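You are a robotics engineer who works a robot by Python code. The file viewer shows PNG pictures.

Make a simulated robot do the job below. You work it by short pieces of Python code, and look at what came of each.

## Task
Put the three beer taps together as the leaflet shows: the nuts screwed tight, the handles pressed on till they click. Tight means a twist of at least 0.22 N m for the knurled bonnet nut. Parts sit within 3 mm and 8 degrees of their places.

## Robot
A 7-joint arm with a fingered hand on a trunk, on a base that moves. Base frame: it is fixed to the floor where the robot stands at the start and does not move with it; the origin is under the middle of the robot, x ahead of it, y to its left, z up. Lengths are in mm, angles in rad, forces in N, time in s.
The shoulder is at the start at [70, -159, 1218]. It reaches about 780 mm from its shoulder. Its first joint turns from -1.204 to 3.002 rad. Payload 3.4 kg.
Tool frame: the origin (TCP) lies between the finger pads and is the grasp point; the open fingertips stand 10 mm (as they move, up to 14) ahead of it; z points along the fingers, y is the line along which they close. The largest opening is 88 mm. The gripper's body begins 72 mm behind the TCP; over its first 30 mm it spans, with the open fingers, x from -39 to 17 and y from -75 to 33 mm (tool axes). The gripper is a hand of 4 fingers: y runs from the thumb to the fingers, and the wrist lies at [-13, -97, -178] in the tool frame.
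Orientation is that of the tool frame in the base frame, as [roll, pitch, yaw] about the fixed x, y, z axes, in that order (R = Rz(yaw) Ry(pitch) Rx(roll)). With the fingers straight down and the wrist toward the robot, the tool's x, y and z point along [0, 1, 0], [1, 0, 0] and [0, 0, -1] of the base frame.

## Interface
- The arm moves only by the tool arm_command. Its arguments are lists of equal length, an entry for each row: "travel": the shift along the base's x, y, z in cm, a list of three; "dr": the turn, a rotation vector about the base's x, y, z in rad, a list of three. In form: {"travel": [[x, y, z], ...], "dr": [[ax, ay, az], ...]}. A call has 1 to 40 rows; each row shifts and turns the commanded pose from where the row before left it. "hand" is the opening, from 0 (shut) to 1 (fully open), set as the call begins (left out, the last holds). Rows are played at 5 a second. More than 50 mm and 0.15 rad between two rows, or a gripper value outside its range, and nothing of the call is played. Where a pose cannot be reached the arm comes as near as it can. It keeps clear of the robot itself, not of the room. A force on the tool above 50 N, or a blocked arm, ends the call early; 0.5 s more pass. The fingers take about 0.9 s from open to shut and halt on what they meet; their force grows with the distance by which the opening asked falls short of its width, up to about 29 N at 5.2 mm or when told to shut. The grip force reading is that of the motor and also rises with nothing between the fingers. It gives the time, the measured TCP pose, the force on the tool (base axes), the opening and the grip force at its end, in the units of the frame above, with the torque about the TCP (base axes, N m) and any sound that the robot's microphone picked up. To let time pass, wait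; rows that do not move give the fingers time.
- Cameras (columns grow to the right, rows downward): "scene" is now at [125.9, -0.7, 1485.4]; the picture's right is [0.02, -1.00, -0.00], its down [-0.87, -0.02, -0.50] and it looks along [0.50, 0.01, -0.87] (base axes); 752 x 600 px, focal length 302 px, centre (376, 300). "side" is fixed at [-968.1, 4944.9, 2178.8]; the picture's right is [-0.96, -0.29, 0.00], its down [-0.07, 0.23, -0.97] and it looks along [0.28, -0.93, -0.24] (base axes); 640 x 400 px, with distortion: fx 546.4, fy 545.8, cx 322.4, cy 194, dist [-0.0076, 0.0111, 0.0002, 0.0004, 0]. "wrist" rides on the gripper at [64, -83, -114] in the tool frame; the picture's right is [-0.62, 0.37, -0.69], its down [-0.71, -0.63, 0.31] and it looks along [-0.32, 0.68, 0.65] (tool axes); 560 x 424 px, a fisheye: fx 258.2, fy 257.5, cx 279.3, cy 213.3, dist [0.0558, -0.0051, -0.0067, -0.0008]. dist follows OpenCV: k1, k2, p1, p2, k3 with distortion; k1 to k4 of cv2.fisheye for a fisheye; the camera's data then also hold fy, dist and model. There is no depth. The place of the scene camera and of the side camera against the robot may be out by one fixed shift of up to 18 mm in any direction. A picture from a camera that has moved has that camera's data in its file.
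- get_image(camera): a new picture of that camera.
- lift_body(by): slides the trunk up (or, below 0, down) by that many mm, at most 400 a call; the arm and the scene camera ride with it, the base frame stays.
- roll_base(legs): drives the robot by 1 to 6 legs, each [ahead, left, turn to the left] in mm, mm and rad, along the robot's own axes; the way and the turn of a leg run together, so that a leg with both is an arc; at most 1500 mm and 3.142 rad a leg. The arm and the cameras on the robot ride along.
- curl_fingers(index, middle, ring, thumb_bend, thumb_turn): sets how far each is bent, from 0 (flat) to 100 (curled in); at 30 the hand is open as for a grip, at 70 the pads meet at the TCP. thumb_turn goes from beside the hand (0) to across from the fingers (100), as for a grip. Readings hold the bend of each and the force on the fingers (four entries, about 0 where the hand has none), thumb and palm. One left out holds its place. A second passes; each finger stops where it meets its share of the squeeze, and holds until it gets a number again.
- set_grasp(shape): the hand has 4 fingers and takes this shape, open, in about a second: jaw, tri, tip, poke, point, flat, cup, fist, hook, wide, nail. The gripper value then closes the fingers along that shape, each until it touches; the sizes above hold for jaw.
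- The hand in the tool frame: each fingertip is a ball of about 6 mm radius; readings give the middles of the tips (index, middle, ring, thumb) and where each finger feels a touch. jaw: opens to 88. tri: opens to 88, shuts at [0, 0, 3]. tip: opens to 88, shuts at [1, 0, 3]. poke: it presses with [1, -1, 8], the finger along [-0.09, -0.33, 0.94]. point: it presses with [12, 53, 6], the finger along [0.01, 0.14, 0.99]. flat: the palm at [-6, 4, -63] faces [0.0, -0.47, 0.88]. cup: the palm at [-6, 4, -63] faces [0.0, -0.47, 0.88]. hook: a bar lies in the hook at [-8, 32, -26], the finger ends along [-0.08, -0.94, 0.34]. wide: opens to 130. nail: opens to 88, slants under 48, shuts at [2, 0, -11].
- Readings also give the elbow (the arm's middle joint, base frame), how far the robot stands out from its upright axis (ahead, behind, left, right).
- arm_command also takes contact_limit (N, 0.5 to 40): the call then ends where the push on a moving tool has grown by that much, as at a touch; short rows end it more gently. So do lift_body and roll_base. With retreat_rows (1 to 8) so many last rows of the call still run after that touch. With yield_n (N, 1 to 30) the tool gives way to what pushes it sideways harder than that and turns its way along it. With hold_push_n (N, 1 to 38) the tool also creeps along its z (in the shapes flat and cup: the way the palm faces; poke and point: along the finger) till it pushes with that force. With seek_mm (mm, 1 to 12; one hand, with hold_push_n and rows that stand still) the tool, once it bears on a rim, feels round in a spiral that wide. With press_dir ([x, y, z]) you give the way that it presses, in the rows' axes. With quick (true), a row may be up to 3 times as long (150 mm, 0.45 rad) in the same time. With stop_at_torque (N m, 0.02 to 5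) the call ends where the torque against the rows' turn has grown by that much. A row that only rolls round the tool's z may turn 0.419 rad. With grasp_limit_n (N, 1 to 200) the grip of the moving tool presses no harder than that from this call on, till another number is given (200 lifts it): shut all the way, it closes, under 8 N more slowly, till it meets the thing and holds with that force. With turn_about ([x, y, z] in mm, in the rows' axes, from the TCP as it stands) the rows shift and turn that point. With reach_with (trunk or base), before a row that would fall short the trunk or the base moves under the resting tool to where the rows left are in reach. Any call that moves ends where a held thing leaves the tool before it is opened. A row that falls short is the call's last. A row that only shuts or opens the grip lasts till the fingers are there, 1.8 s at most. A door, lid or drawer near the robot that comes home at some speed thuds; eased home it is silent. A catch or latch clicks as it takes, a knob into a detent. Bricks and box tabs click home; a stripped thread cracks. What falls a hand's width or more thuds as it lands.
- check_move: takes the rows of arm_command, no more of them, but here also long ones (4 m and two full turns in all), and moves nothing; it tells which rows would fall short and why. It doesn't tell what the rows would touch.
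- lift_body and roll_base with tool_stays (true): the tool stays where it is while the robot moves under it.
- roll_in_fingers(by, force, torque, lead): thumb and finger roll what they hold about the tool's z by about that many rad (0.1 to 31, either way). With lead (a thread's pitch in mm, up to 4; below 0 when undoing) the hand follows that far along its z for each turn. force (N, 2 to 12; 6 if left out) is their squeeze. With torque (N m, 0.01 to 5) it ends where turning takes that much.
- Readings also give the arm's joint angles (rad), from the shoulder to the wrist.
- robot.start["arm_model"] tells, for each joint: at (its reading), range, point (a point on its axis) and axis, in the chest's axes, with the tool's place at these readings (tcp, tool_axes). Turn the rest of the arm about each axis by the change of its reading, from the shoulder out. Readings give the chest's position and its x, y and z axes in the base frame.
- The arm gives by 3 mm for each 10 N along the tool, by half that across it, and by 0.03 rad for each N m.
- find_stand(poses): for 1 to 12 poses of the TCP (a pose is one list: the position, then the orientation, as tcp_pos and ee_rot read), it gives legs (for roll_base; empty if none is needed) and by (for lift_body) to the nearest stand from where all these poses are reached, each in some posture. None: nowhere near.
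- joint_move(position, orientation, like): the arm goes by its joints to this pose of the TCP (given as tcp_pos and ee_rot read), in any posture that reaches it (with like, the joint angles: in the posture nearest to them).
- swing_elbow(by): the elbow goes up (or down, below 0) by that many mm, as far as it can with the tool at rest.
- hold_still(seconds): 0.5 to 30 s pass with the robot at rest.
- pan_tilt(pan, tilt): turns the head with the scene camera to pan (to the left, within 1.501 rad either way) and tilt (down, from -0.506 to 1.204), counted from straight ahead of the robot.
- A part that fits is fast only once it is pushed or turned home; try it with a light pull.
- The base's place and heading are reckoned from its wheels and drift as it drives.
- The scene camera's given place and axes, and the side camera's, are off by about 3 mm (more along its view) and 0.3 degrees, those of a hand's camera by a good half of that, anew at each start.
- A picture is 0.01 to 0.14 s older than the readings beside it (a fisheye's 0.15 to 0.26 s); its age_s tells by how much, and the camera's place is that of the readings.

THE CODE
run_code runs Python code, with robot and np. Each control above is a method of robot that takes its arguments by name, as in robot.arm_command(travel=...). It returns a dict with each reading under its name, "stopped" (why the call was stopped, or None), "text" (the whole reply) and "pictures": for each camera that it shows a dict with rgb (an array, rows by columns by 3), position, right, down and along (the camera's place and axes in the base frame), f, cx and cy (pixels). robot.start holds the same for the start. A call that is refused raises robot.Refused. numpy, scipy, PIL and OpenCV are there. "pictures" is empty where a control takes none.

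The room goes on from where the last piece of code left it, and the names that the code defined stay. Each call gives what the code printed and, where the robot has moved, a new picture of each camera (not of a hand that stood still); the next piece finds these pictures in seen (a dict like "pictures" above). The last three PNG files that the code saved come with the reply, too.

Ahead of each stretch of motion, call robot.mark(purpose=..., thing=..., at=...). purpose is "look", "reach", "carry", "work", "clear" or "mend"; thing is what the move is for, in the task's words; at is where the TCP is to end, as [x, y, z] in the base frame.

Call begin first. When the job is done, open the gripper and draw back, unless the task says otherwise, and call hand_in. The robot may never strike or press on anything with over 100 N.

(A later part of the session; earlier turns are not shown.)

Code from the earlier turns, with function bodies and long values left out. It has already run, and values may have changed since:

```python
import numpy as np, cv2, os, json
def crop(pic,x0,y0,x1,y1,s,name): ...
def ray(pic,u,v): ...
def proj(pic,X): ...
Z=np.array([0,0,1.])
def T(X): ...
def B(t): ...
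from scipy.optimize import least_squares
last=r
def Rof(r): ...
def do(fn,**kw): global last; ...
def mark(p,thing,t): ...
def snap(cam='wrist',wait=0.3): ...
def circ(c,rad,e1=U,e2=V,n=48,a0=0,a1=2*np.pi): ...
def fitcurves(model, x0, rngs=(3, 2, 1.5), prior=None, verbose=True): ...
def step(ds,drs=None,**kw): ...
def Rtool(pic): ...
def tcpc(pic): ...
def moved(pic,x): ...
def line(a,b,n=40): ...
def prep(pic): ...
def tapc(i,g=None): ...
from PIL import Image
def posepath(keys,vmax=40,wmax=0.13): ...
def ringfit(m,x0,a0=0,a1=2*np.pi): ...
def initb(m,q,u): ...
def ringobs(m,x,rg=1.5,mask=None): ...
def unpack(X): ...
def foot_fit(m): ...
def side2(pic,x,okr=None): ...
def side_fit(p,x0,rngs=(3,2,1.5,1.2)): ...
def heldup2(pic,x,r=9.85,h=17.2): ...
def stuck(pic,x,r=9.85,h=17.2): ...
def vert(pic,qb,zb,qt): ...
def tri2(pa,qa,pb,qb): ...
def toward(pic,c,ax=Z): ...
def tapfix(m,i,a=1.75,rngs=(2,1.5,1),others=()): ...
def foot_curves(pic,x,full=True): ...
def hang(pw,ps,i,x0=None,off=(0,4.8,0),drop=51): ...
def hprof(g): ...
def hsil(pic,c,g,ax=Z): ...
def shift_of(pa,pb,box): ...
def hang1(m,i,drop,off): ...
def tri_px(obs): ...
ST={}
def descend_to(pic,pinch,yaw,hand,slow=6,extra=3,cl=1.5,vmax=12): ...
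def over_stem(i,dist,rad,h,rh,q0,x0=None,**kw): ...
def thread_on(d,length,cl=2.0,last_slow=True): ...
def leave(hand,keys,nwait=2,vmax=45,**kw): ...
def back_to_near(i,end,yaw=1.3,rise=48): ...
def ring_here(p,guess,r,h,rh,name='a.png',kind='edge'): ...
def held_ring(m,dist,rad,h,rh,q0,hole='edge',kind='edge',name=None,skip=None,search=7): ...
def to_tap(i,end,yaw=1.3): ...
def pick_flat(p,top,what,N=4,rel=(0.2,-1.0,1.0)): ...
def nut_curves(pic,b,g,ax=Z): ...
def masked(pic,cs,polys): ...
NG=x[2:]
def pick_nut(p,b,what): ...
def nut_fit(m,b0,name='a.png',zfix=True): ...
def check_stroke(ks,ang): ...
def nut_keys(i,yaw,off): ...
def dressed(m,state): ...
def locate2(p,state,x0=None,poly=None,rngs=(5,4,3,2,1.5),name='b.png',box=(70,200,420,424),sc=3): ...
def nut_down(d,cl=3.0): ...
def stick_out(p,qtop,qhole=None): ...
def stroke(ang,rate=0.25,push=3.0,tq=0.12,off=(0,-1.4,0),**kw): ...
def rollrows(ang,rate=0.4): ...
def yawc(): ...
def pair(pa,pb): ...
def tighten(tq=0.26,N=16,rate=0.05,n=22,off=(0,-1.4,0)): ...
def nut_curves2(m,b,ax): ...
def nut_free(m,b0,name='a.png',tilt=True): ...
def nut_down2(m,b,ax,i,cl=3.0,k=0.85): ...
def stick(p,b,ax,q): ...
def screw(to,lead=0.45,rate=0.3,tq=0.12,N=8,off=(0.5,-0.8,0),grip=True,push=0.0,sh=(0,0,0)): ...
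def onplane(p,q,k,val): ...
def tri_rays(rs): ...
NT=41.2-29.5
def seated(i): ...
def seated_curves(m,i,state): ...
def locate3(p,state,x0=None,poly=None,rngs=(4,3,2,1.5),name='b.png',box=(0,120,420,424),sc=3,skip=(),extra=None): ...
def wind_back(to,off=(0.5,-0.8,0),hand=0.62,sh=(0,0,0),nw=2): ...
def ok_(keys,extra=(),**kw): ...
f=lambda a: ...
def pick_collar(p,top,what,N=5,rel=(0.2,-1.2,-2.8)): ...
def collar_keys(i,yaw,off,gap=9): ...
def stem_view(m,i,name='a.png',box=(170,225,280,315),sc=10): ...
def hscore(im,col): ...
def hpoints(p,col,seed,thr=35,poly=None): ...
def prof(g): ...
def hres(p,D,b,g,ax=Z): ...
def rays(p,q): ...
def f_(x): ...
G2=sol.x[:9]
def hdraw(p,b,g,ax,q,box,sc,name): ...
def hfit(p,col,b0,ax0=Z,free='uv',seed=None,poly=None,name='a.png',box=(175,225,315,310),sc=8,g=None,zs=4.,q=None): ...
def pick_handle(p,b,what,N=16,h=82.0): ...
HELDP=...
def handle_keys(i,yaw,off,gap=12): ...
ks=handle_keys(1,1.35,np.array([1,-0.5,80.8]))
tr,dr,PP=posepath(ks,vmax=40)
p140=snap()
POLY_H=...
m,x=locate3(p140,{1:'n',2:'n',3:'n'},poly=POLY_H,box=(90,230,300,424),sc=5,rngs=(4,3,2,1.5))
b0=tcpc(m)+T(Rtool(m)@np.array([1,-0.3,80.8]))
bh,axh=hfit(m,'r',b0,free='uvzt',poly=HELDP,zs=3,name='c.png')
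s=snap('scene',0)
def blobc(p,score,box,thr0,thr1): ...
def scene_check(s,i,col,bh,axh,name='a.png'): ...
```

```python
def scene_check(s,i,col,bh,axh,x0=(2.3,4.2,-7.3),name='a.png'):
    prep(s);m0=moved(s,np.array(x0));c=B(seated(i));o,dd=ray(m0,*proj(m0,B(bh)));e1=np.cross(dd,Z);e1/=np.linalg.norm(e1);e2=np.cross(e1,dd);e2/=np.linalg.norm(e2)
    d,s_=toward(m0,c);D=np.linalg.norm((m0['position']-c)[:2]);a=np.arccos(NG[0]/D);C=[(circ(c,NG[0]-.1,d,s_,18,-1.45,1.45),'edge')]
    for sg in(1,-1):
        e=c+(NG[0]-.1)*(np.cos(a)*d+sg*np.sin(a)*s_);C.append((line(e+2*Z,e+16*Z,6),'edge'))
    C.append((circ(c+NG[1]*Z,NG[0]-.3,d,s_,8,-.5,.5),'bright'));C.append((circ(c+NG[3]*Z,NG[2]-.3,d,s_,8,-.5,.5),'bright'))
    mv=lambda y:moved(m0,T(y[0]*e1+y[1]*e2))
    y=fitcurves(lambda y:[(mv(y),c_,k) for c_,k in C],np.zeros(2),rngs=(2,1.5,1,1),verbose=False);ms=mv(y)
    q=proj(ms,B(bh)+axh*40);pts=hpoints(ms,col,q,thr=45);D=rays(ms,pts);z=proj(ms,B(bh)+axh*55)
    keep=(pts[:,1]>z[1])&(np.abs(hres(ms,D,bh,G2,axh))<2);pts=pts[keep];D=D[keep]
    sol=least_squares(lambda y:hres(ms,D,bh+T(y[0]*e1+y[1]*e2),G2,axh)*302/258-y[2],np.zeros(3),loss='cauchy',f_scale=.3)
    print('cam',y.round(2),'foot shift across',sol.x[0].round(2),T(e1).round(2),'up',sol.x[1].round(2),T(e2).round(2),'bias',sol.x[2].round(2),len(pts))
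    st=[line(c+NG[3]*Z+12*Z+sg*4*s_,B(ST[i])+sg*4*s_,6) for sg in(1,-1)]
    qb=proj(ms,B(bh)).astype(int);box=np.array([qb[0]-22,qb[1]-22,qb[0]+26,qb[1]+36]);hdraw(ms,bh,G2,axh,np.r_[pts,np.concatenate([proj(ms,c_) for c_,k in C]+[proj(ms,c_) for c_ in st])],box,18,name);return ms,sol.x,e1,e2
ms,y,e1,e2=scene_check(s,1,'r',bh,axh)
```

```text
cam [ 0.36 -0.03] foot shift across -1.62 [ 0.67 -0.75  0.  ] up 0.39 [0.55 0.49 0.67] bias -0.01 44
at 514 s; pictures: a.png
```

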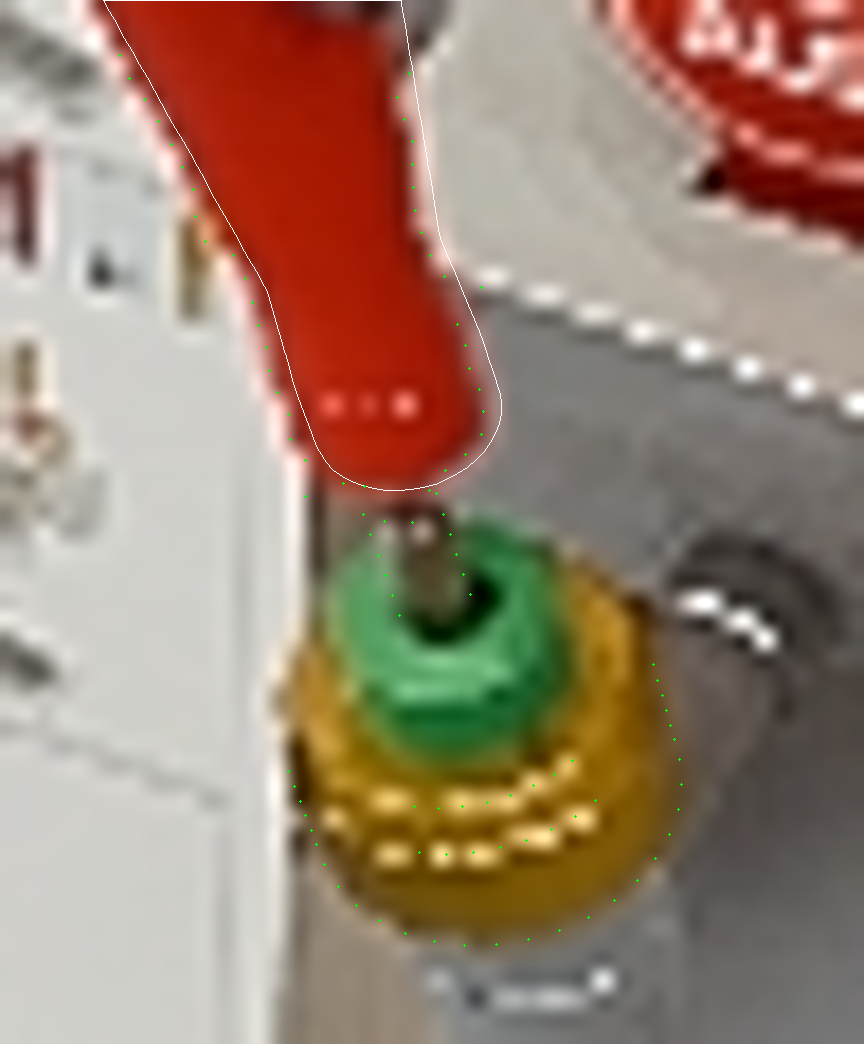

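```python
def handle_down(m,b,ax,d,cl=3.0,depth=21,k=0.8):
    rv=np.cross(ax,Z)*k;gap=-d[2];ta=B(b-tcpc(m))+Rof(last)@np.array([0.4,1.8,2.4])
    r=[[d[0]*.6,d[1]*.6,-gap*.25],[d[0]*.4,d[1]*.4,-gap*.3],[0,0,-gap*.25],[0,0,-gap*.2]];dr=[(rv*.6).tolist(),(rv*.4).tolist(),[0,0,0],[0,0,0]]
    for s_ in [2,2,2.5]+[3]*int(np.ceil((depth-6.5)/3)):r.append([0,0,-s_]);dr.append([0,0,0])
    z0=last['tcp_pos'][2];r=step(r,dr,contact_limit=cl,turn_about=ta.tolist());print('went down %.1f, gap was %.1f'%(z0-last['tcp_pos'][2],gap));return r
def sounds(r):return [l for l in r['text'].split('\n') if any(w in l.lower() for w in('sound','click','crack','thud','microphone'))]
r=handle_down(m,bh,axh,np.array([-1.3,3.1,-13.6]));print(sounds(r))
p141=snap();crop(p141,130,200,320,330,6,'b.png');s=snap('scene',0);crop(s,275,200,335,290,11,'a.png')
```

```text
t515.3 T [ 549.44  200.21 1099.9 ] yaw 1.346 tilt [-0.018, -0.005] F [ 0.77 -0.55  0.2 ] M [0.0, 0.0, -0.02] open 22.0 grip 15.3 [7.2, 7.4, 0.0, 0.0, 14.2, 0.0] stop: stopped in row 6: the force on the tool changed by as much as was asked; the commanded pose now lies on the row's line, as far along as the tool got
   | touch: [[5.5, 13.1, 4.0], [-6.8, 13.9, 3.5], -, [-1.2, -15.6, 2.8]]
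   | joints allow a turn about the tool's z of: [1.92, -1.222]
   | stopped in row 6: the force on the tool changed by as much as was asked; the commanded pose now lies on the row's line, as far along as the tool got
went down 11.8, gap was 13.6
[]
at 515 s; pictures: scene, wrist, side, b.png, a.png
```

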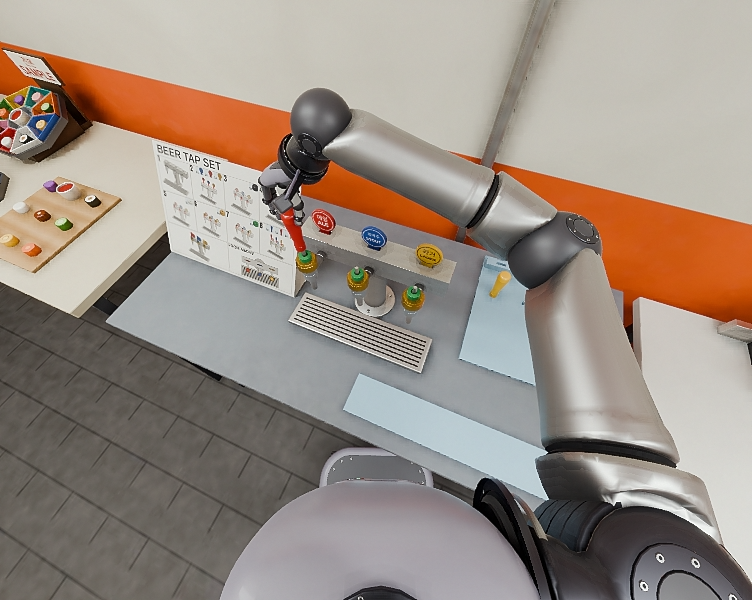

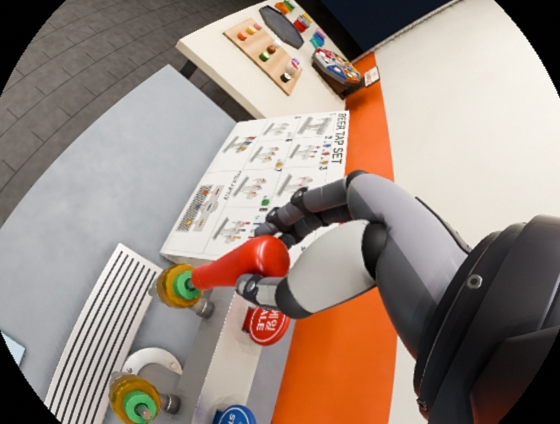

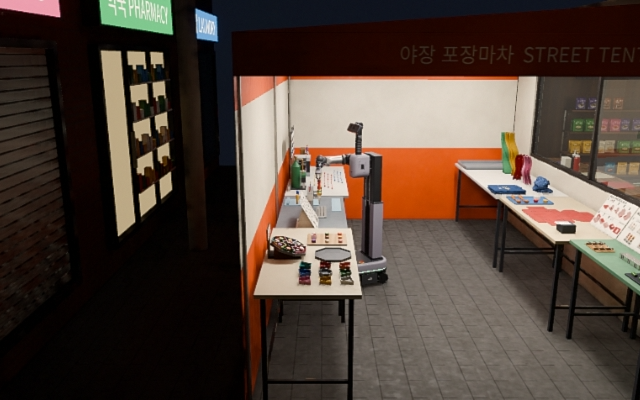

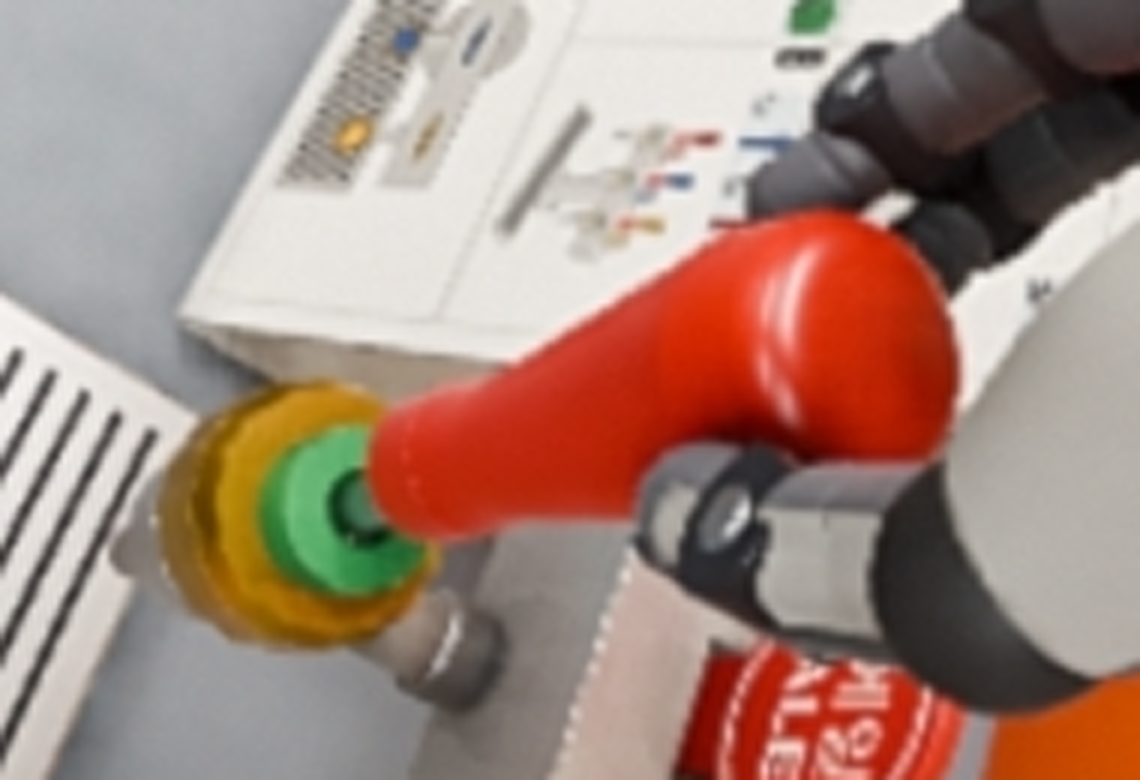

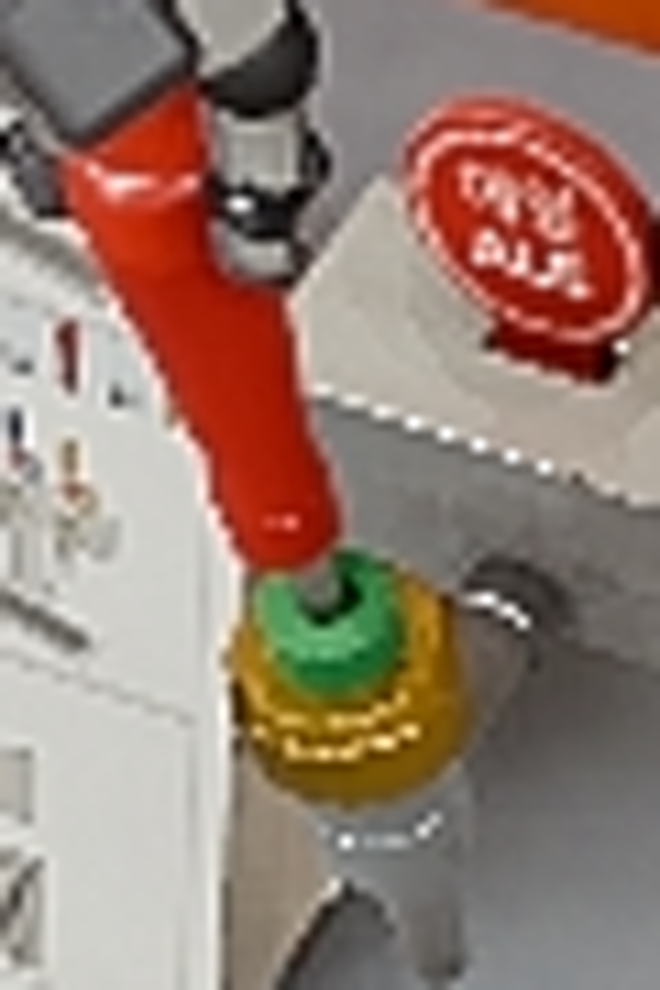

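```python
m,x=locate3(p141,{1:'n',2:'n',3:'n'},poly=POLY_H,box=(90,230,300,424),sc=5,rngs=(4,3,2,1.5),name=None)
bh,axh=hfit(m,'r',tcpc(m)+T(Rtool(m)@np.array([-1.15,-2.2,80.6])),ax0=-Rtool(m)[:,2],free='uvzt',poly=HELDP,zs=3,name=None)
print('foot to stem top',ST[1]-bh)
stem_view(m,1,box=(140,245,230,315),sc=12,name='b.png')
ms,y,e1,e2=scene_check(s,1,'r',bh,axh)
```

```text
fit [ 0.17  2.    1.04  0.   -0.    0.  ] med px 0.21
corr [0.17 2.   1.04] [-0.21 -1.43  3.6 ] pinch [ 548.67  202.92 1098.1 ]
handle bottom [ 548.66  199.97 1017.68] axis [-0.35  0.64] grip pt (tool) [ 0.05 -2.11 -0.56] bottom (tool) [-1.86 -2.31 80.41] med px 0.16 n 115
foot to stem top [-0.55 -3.16 -2.4 ]
cam [ 0.58 -0.09] foot shift across 0.65 [ 0.68 -0.74  0.  ] up -1.01 [0.55 0.5  0.67] bias 0.03 43
at 515 s; pictures: b.png, a.png
```

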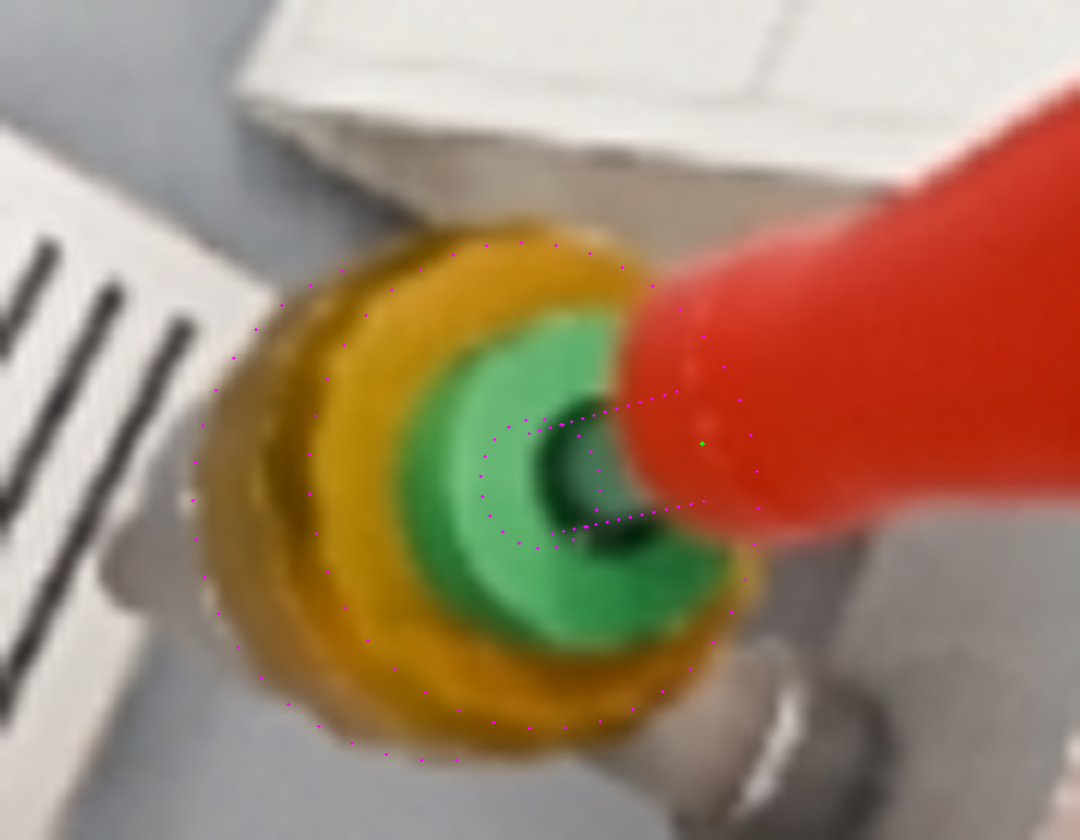

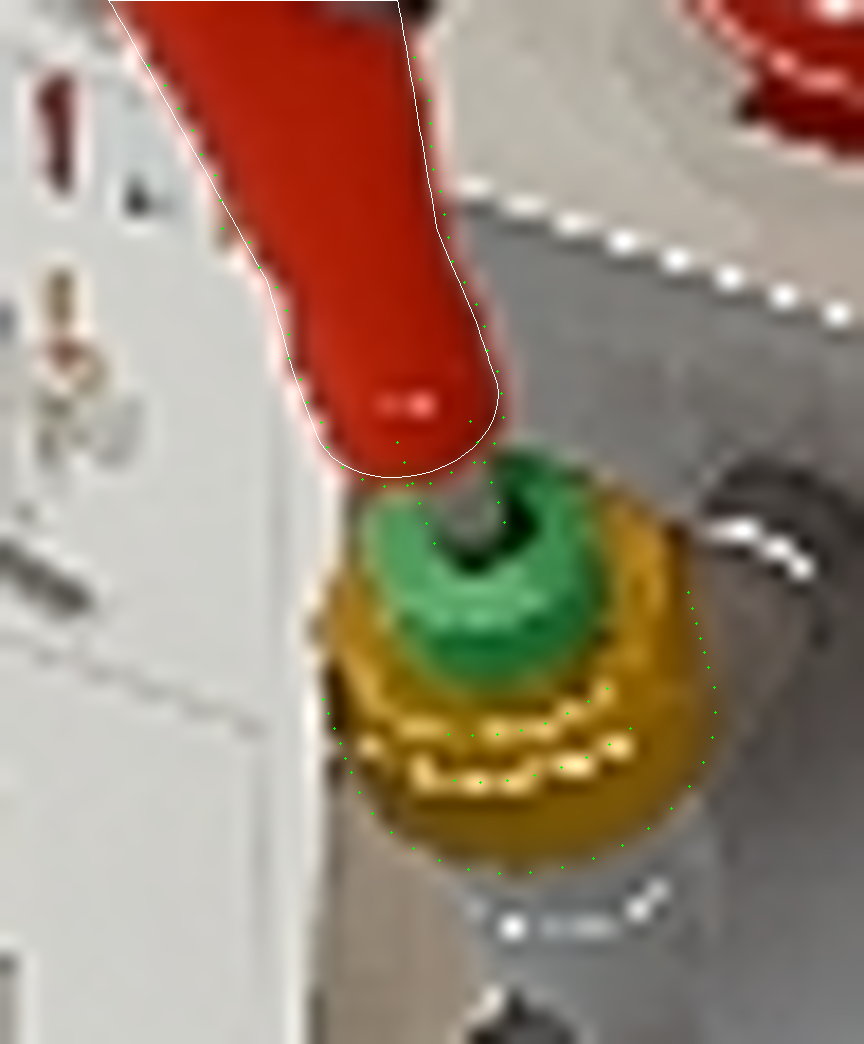

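```python
def measure_foot(i,col,off,verbose=True,skip=()):
    p=snap(wait=0.6);s=snap('scene',0)
    m,x=locate3(p,{1:'n',2:'n',3:'n'},poly=POLY_H,box=(90,130,300,424),sc=4,rngs=(4,3,2,1.5),name='c.png',skip=skip)
    bh,axh=hfit(m,col,tcpc(m)+T(Rtool(m)@np.array(off)),ax0=-Rtool(m)[:,2],free='uvzt',poly=HELDP,zs=3,name=None)
    d=ST[i]-bh;print('foot to stem top',d);stem_view(m,i,box=(140,245,230,315),sc=12,name='b.png')
    try:ms,y,e1,e2=scene_check(s,i,col,bh,axh);ds=d-T(y[0]*e1+y[1]*e2);print('by the scene camera',ds)
    except Exception as e:print('scene',e);ds=d
    return p,m,bh,axh,d,ds
mark('mend','red handle onto tap 1',T(last['tcp_pos'])+[-1,-3,-18])
step([[-0.4,-1.2,0.6],[-0.6,-1.8,0]])
p142,m,bh,axh,d,ds=measure_foot(1,'r',[-1.8,-2.3,80.4])
```

```text
t516.1 T [ 549.22  196.41 1099.9 ] yaw 1.346 tilt [-0.018, -0.005] F [-0.09 -0.29 -0.9 ] M [0.0, -0.01, 0.0] open 22.0 grip 15.7 [7.1, 7.2, 0.1, 0.0, 14.0, 0.0] stop: None
   | touch: [[6.3, 13.5, 3.4], [-6.6, 13.9, 3.5], -, [-1.4, -14.5, 3.3]]
   | joints allow a turn about the tool's z of: [1.92, -1.222]
fit [-0.82  2.53  0.15  0.   -0.    0.  ] med px 0.23
corr [-0.82  2.53  0.15] [ 0.12 -4.25  1.47] pinch [ 547.65  199.81 1097.79]
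handle bottom [ 547.41  197.01 1016.98] axis [-0.1   0.58] grip pt (tool) [-0.06 -2.02 -0.18] bottom (tool) [-1.31 -2.36 80.81] med px 0.14 n 115
foot to stem top [ 0.7 -0.2 -1.7]
cam [ 0.41 -0.07] foot shift across 0.53 [ 0.67 -0.74  0.  ] up -1.39 [0.55 0.5  0.66] bias -0.05 43
by the scene camera [ 1.11  0.9  -0.77]
at 516 s; pictures: scene, wrist, side, c.png, b.png, a.png
```

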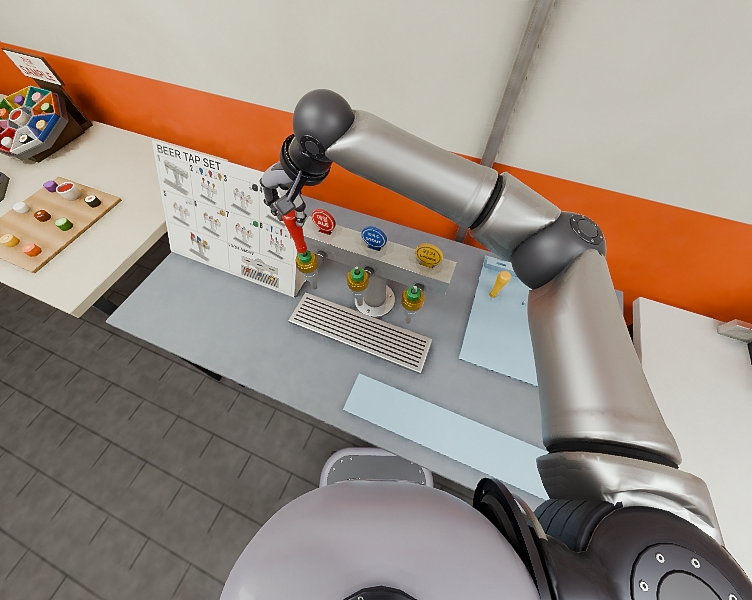

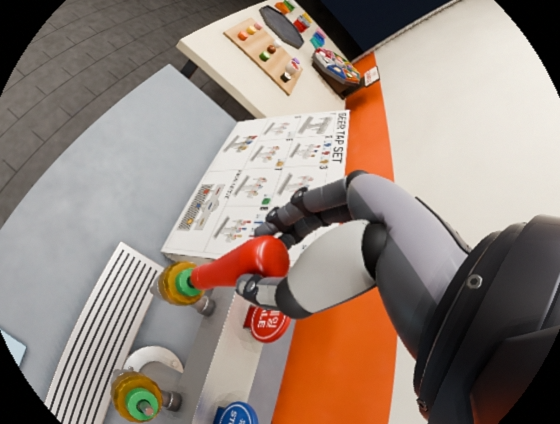

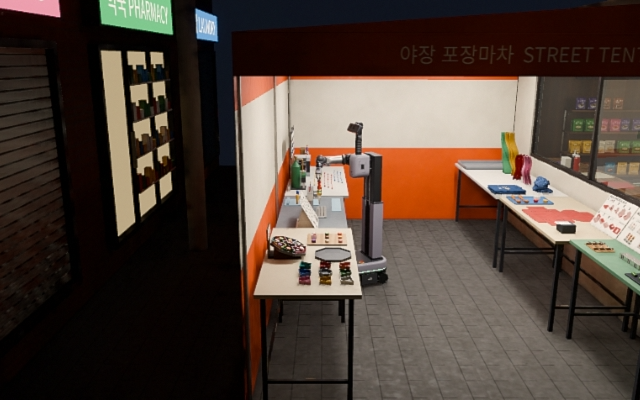

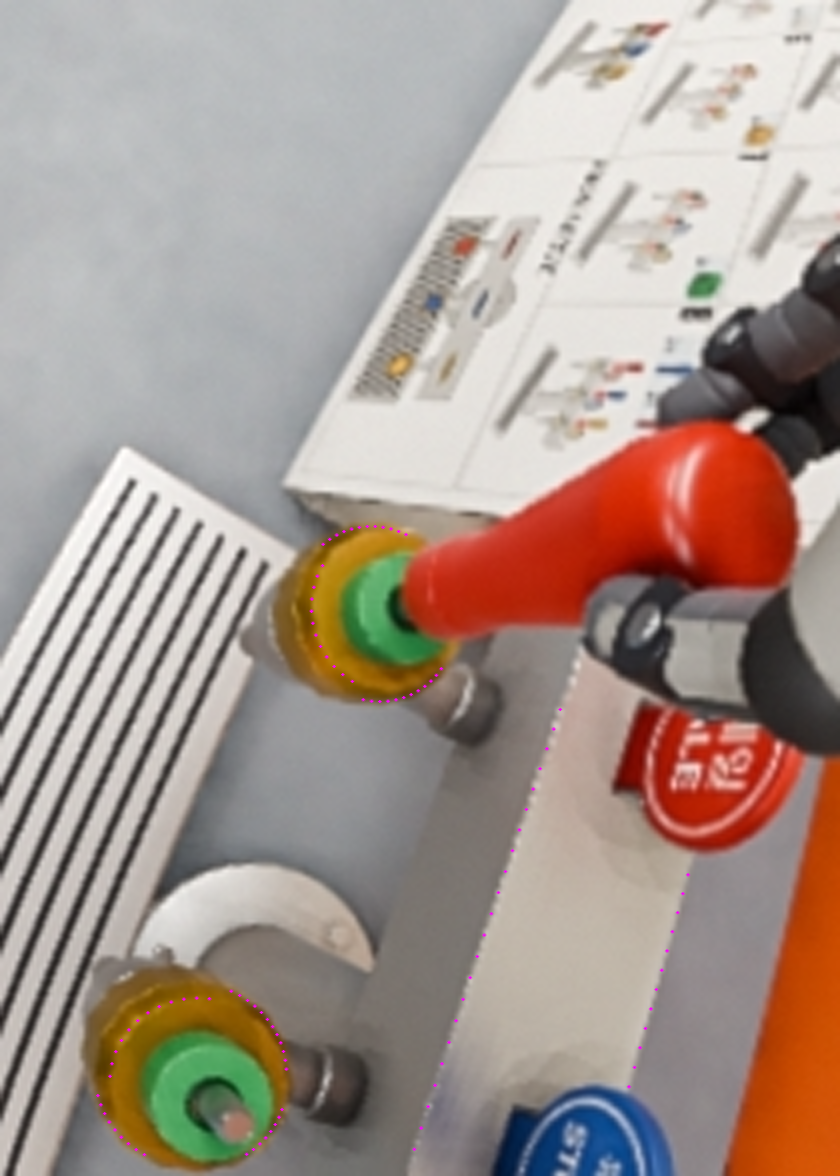

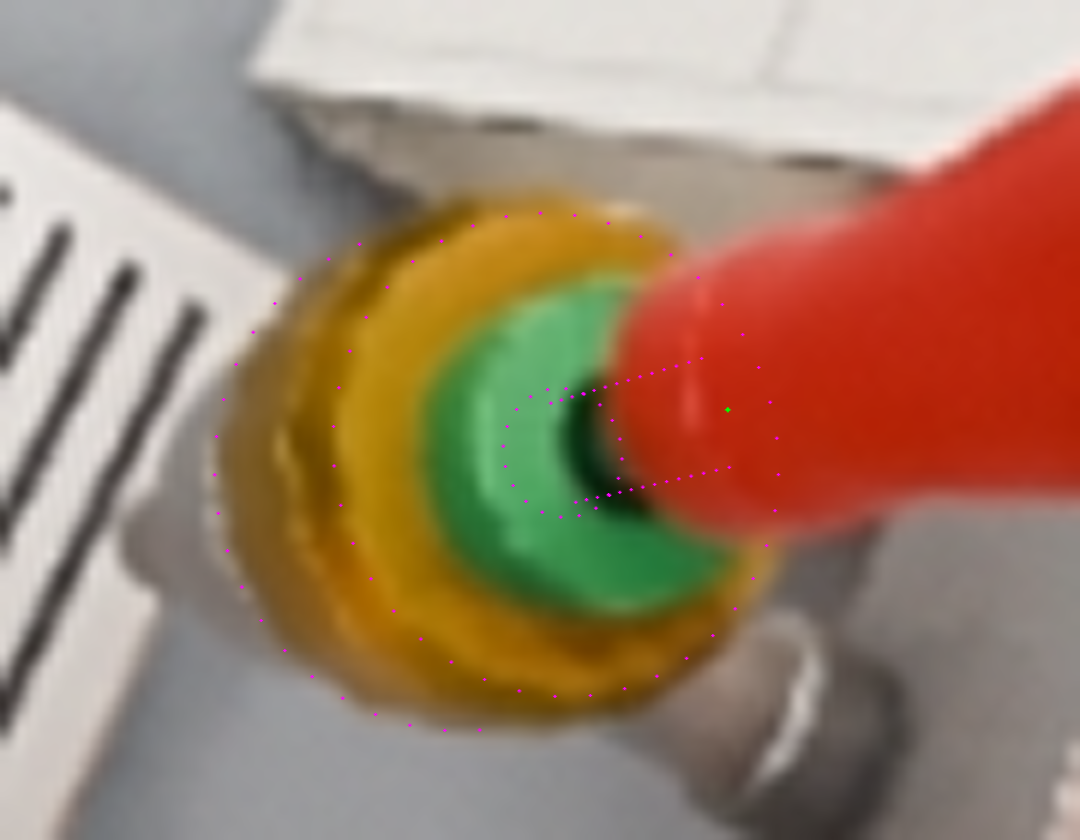

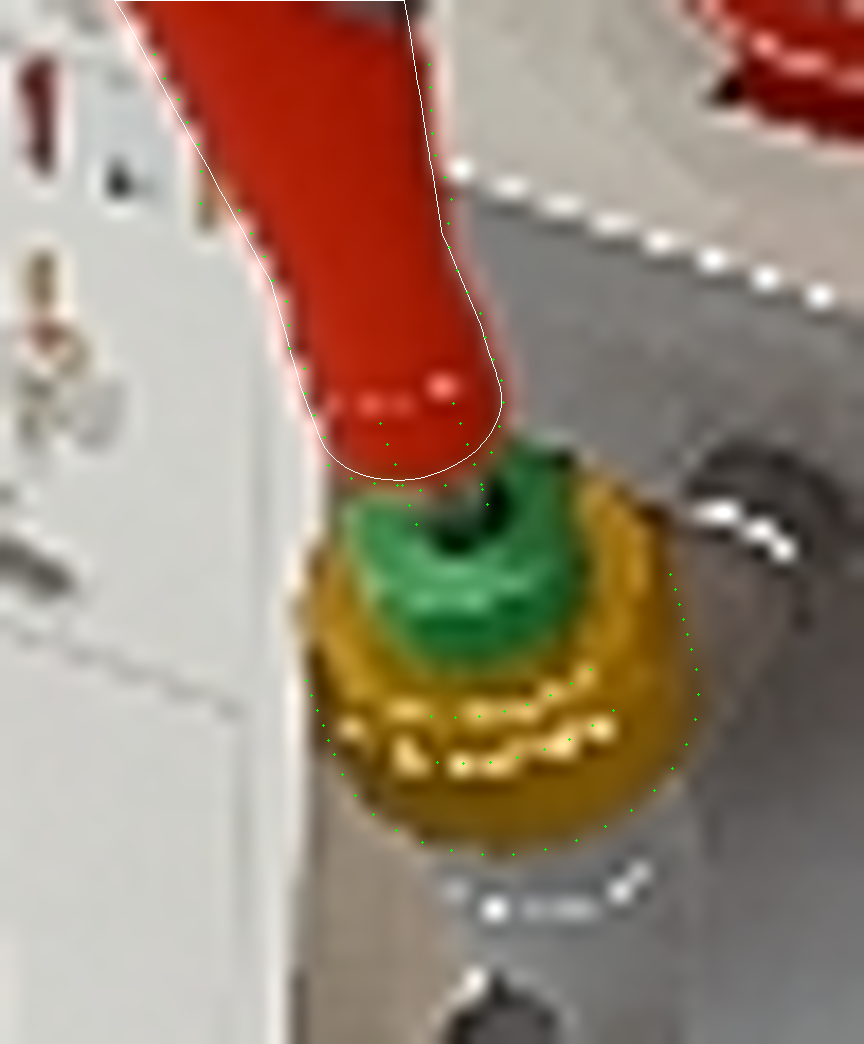

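```python
z0=last['tcp_pos'][2]
mark('carry','red handle onto tap 1',T(last['tcp_pos'])+[0,0,-18])
r=step([[0.5,0,-1],[0,0,-1.5],[0,0,-2],[0,0,-2]]+[[0,0,-3]]*5,contact_limit=4);print('went down',z0-last['tcp_pos'][2],sounds(r))
p143=snap();crop(p143,130,200,320,330,6,'b.png');s=snap('scene',0);crop(s,275,200,335,290,11,'a.png')
```

```text
t518.5 T [ 549.23  196.09 1085.4 ] yaw 1.346 tilt [-0.018, -0.007] F [0.27 0.54 0.4 ] M [-0.02, -0.03, -0.02] open 21.5 grip 15.6 [7.5, 6.5, 0.0, 0.0, 14.9, 0.0] stop: stopped in row 9: the force on the tool changed by as much as was asked; the commanded pose now lies on the row's line, as far along as the tool got
   | touch: [[6.2, 13.3, 4.8], [-7.2, 13.6, 2.8], -, [0.0, -15.9, 2.8]]
   | joints allow a turn about the tool's z of: [2.094, -1.222]
   | heard: snap
   | stopped in row 9: the force on the tool changed by as much as was asked; the commanded pose now lies on the row's line, as far along as the tool got
went down 14.5 []
at 518 s; pictures: scene, wrist, side, b.png, a.png
```

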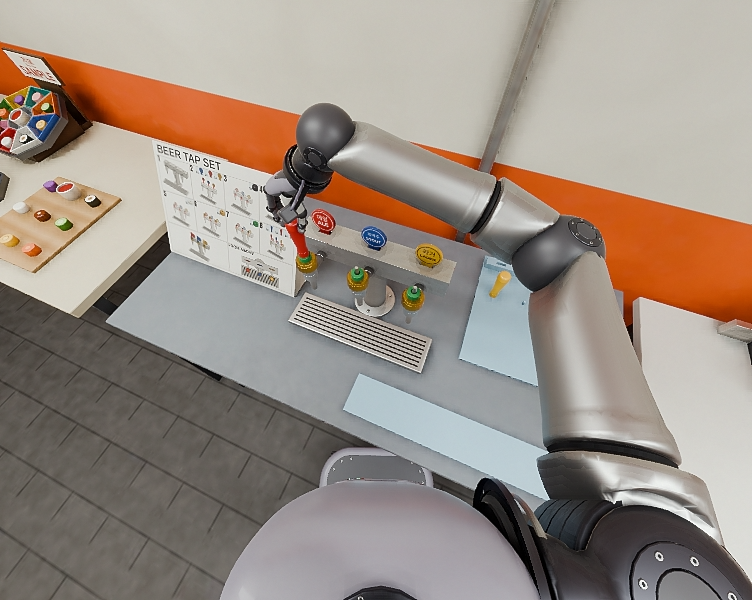

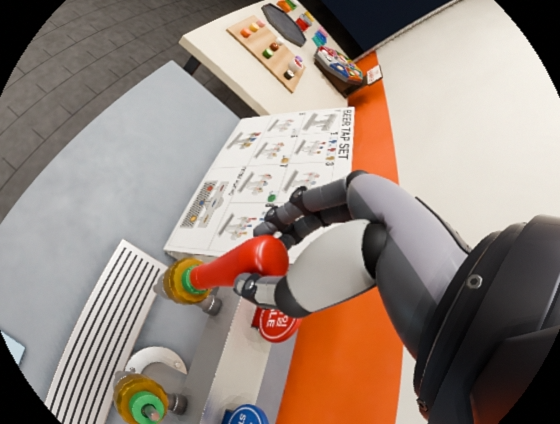

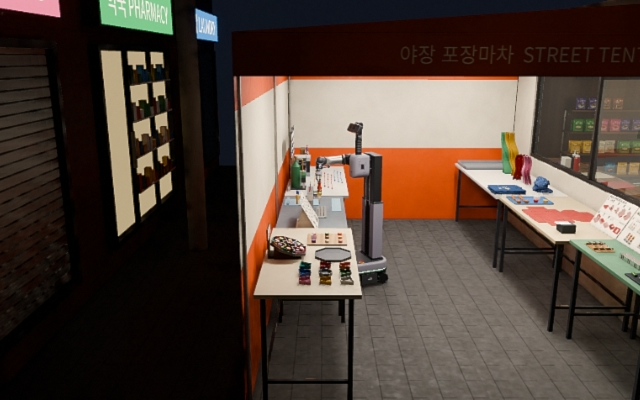

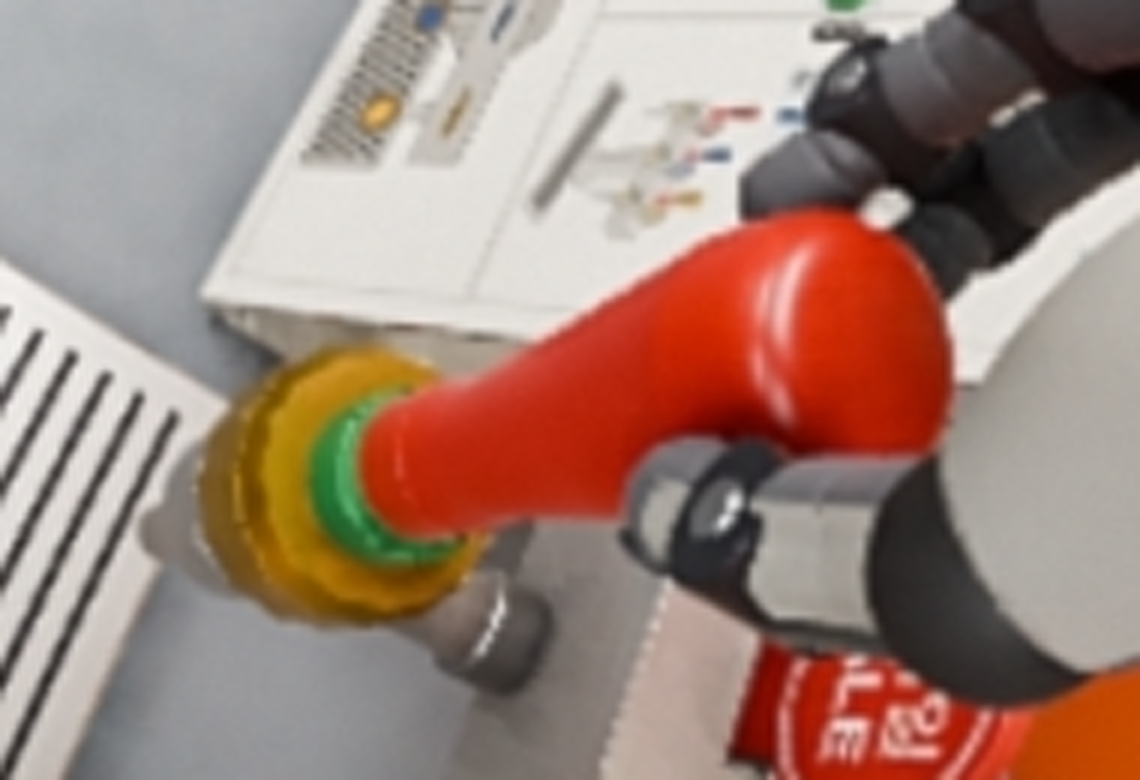

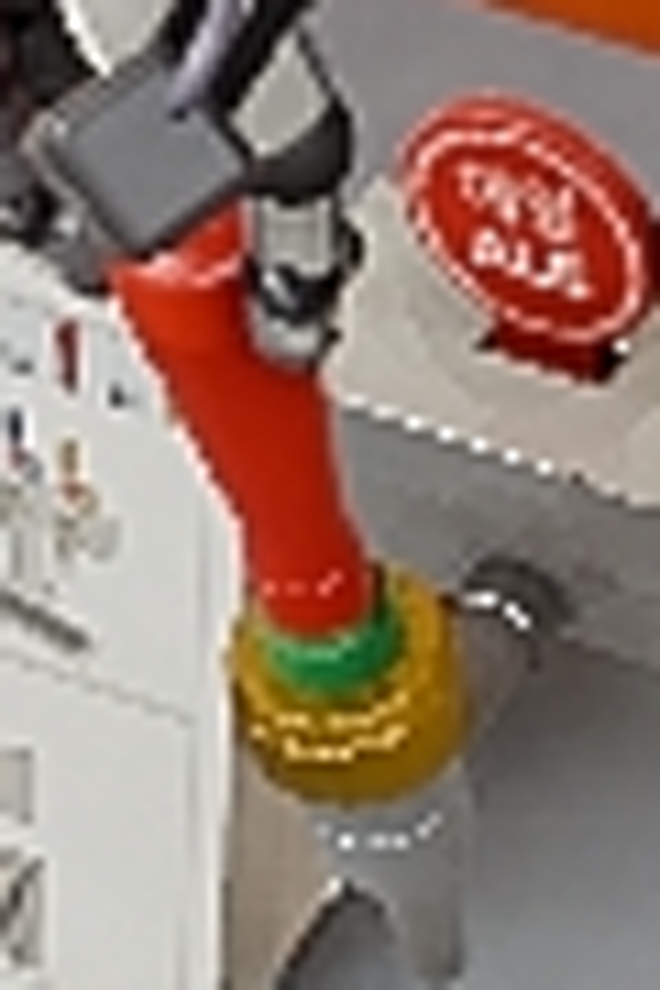

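```python
def heard(r):return [l for l in r['text'].split('\n') if 'heard' in l.lower()]
mark('work','red handle on tap 1',T(last['tcp_pos']))
z0=last['tcp_pos'][2]
r=step([[0,0,-1]]*7,contact_limit=9);print('press: moved',round(last['tcp_pos'][2]-z0,1),last['contact_force'],heard(r))
pa=snap();f0=last['contact_force'][2]
r=step([[0,0,1]]*8,contact_limit=float(max(f0,0)+4));print('pull: moved',round(last['tcp_pos'][2]-z0,1),last['contact_force'],heard(r))
pb=snap()
def pair2(pa,pb,box=(140,225,300,315),s=6):
    Image.fromarray(np.hstack([cv2.resize(p['rgb'][box[1]:box[3],box[0]:box[2]],None,fx=s,fy=s,interpolation=cv2.INTER_CUBIC) for p in(pa,pb)])).save('a.png')
pair2(pa,pb)
```

```text
t520.0 T [ 548.91  196.4  1084.6 ] yaw 1.344 tilt [-0.013, 0.0] F [-0.57 -1.18  8.2 ] M [-0.12, -0.01, 0.02] open 21.5 grip 16.3 [7.6, 8.1, 0.0, 0.1, 17.3, 0.1] stop: None
   | touch: [[6.3, 13.6, 3.2], [-6.6, 13.7, 2.9], -, [0.3, -16.6, 2.6]]
   | joints allow a turn about the tool's z of: [2.094, -1.222]
press: moved -0.8 [-0.2, -1.3, 8.2] []
t522.6 T [ 548.41  195.82 1086.5 ] yaw 1.344 tilt [-0.017, -0.006] F [-0.62 -0.33 -2.6 ] M [-0.04, 0.0, 0.0] open 21.5 grip 16.0 [6.7, 7.0, 0.0, 0.0, 14.3, 0.0] stop: None
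   | touch: [[5.4, 13.3, 4.0], [-6.8, 14.2, 3.2], -, [-0.1, -16.2, 3.0]]
   | joints allow a turn about the tool's z of: [2.094, -1.222]
pull: moved 1.1 [-0.5, -0.5, -2.6] []
at 523 s; pictures: scene, wrist, side, a.png
```

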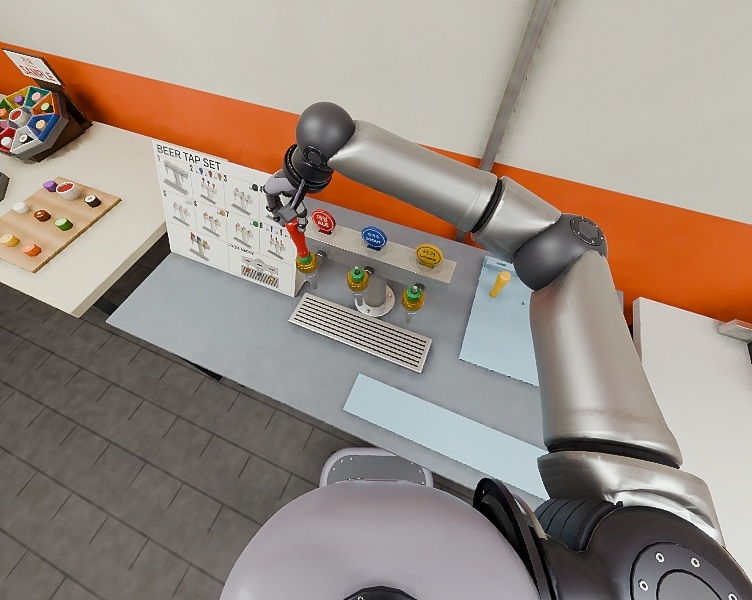

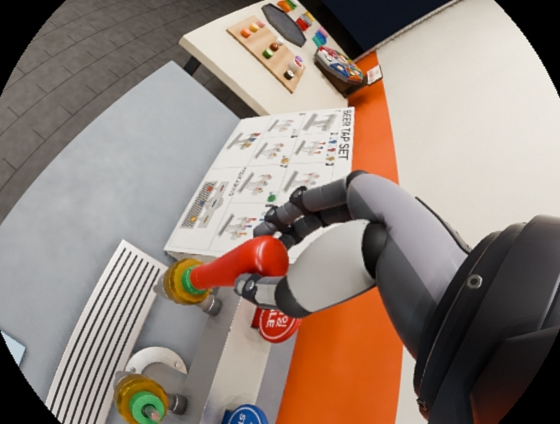

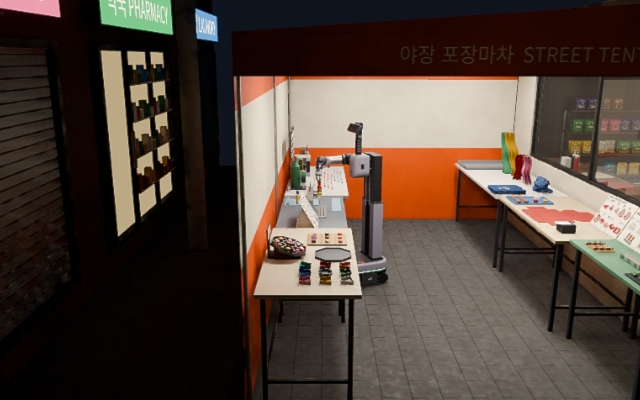

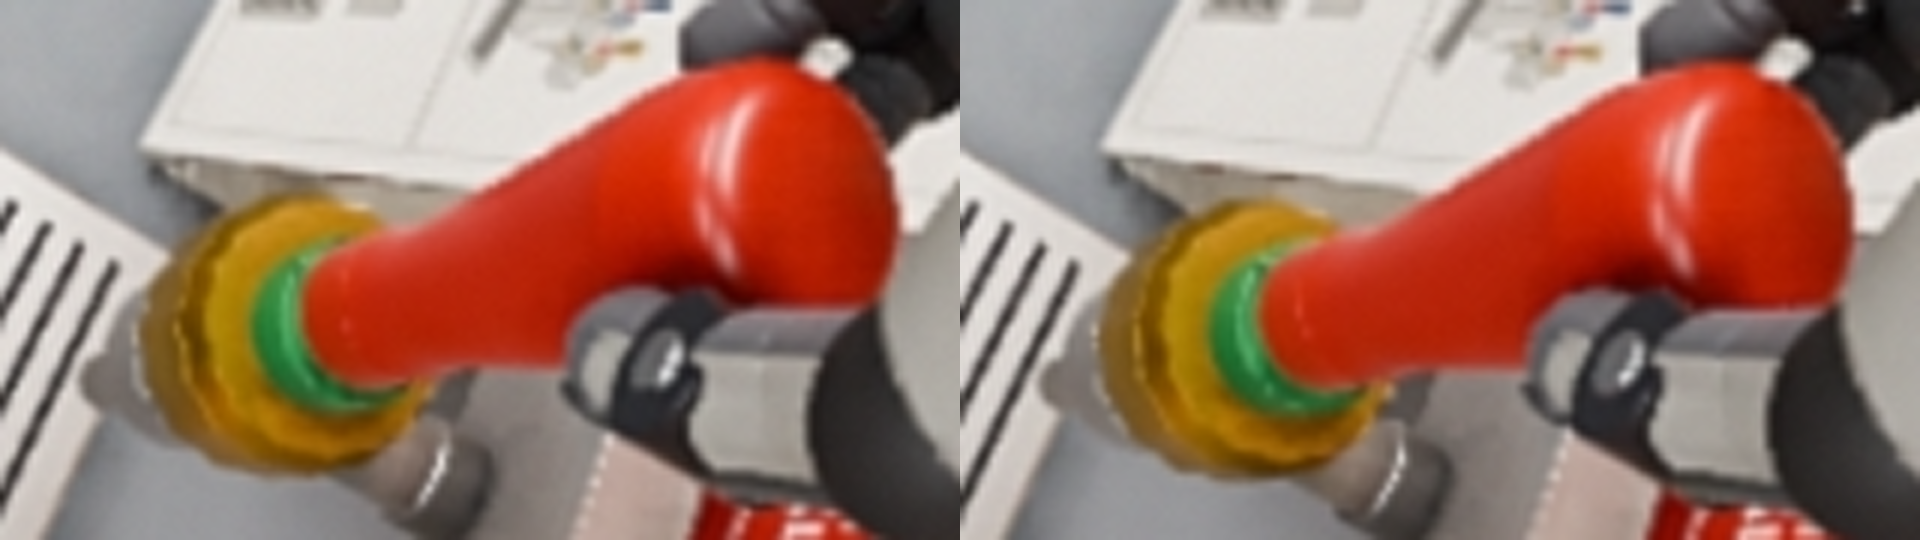

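```python
m,x=locate3(pb,{1:'n',2:'n',3:'n'},poly=POLY_H,rngs=(4,3,2,1.5),name=None)
bh,axh=hfit(m,'r',tcpc(m)+T(Rtool(m)@np.array([-1.3,-2.3,80.6])),ax0=-Rtool(m)[:,2],free='uvzt',poly=HELDP,zs=3,name=None)
print(bh-tapc(1),'collar top over rim',NT+11.5)
s=snap('scene',0);crop(s,288,235,328,285,20,'a.png')
crop(pb,160,250,220,310,16,'b.png')
```

```text
fit [-0.63  2.19 -2.51  0.   -0.01  0.  ] med px 0.23
corr [-0.63  2.19 -2.51] [-1.72 -5.77  1.96] pinch [ 547.44  199.19 1084.51]
handle bottom [ 546.57  195.89 1003.96] axis [-0.12  0.52] grip pt (tool) [ 0.46 -2.74 -0.41] bottom (tool) [-0.85 -2.73 80.58] med px 0.15 n 116
[-1.7  -0.77 29.74] collar top over rim 23.200000000000003
at 523 s; pictures: a.png, b.png
```

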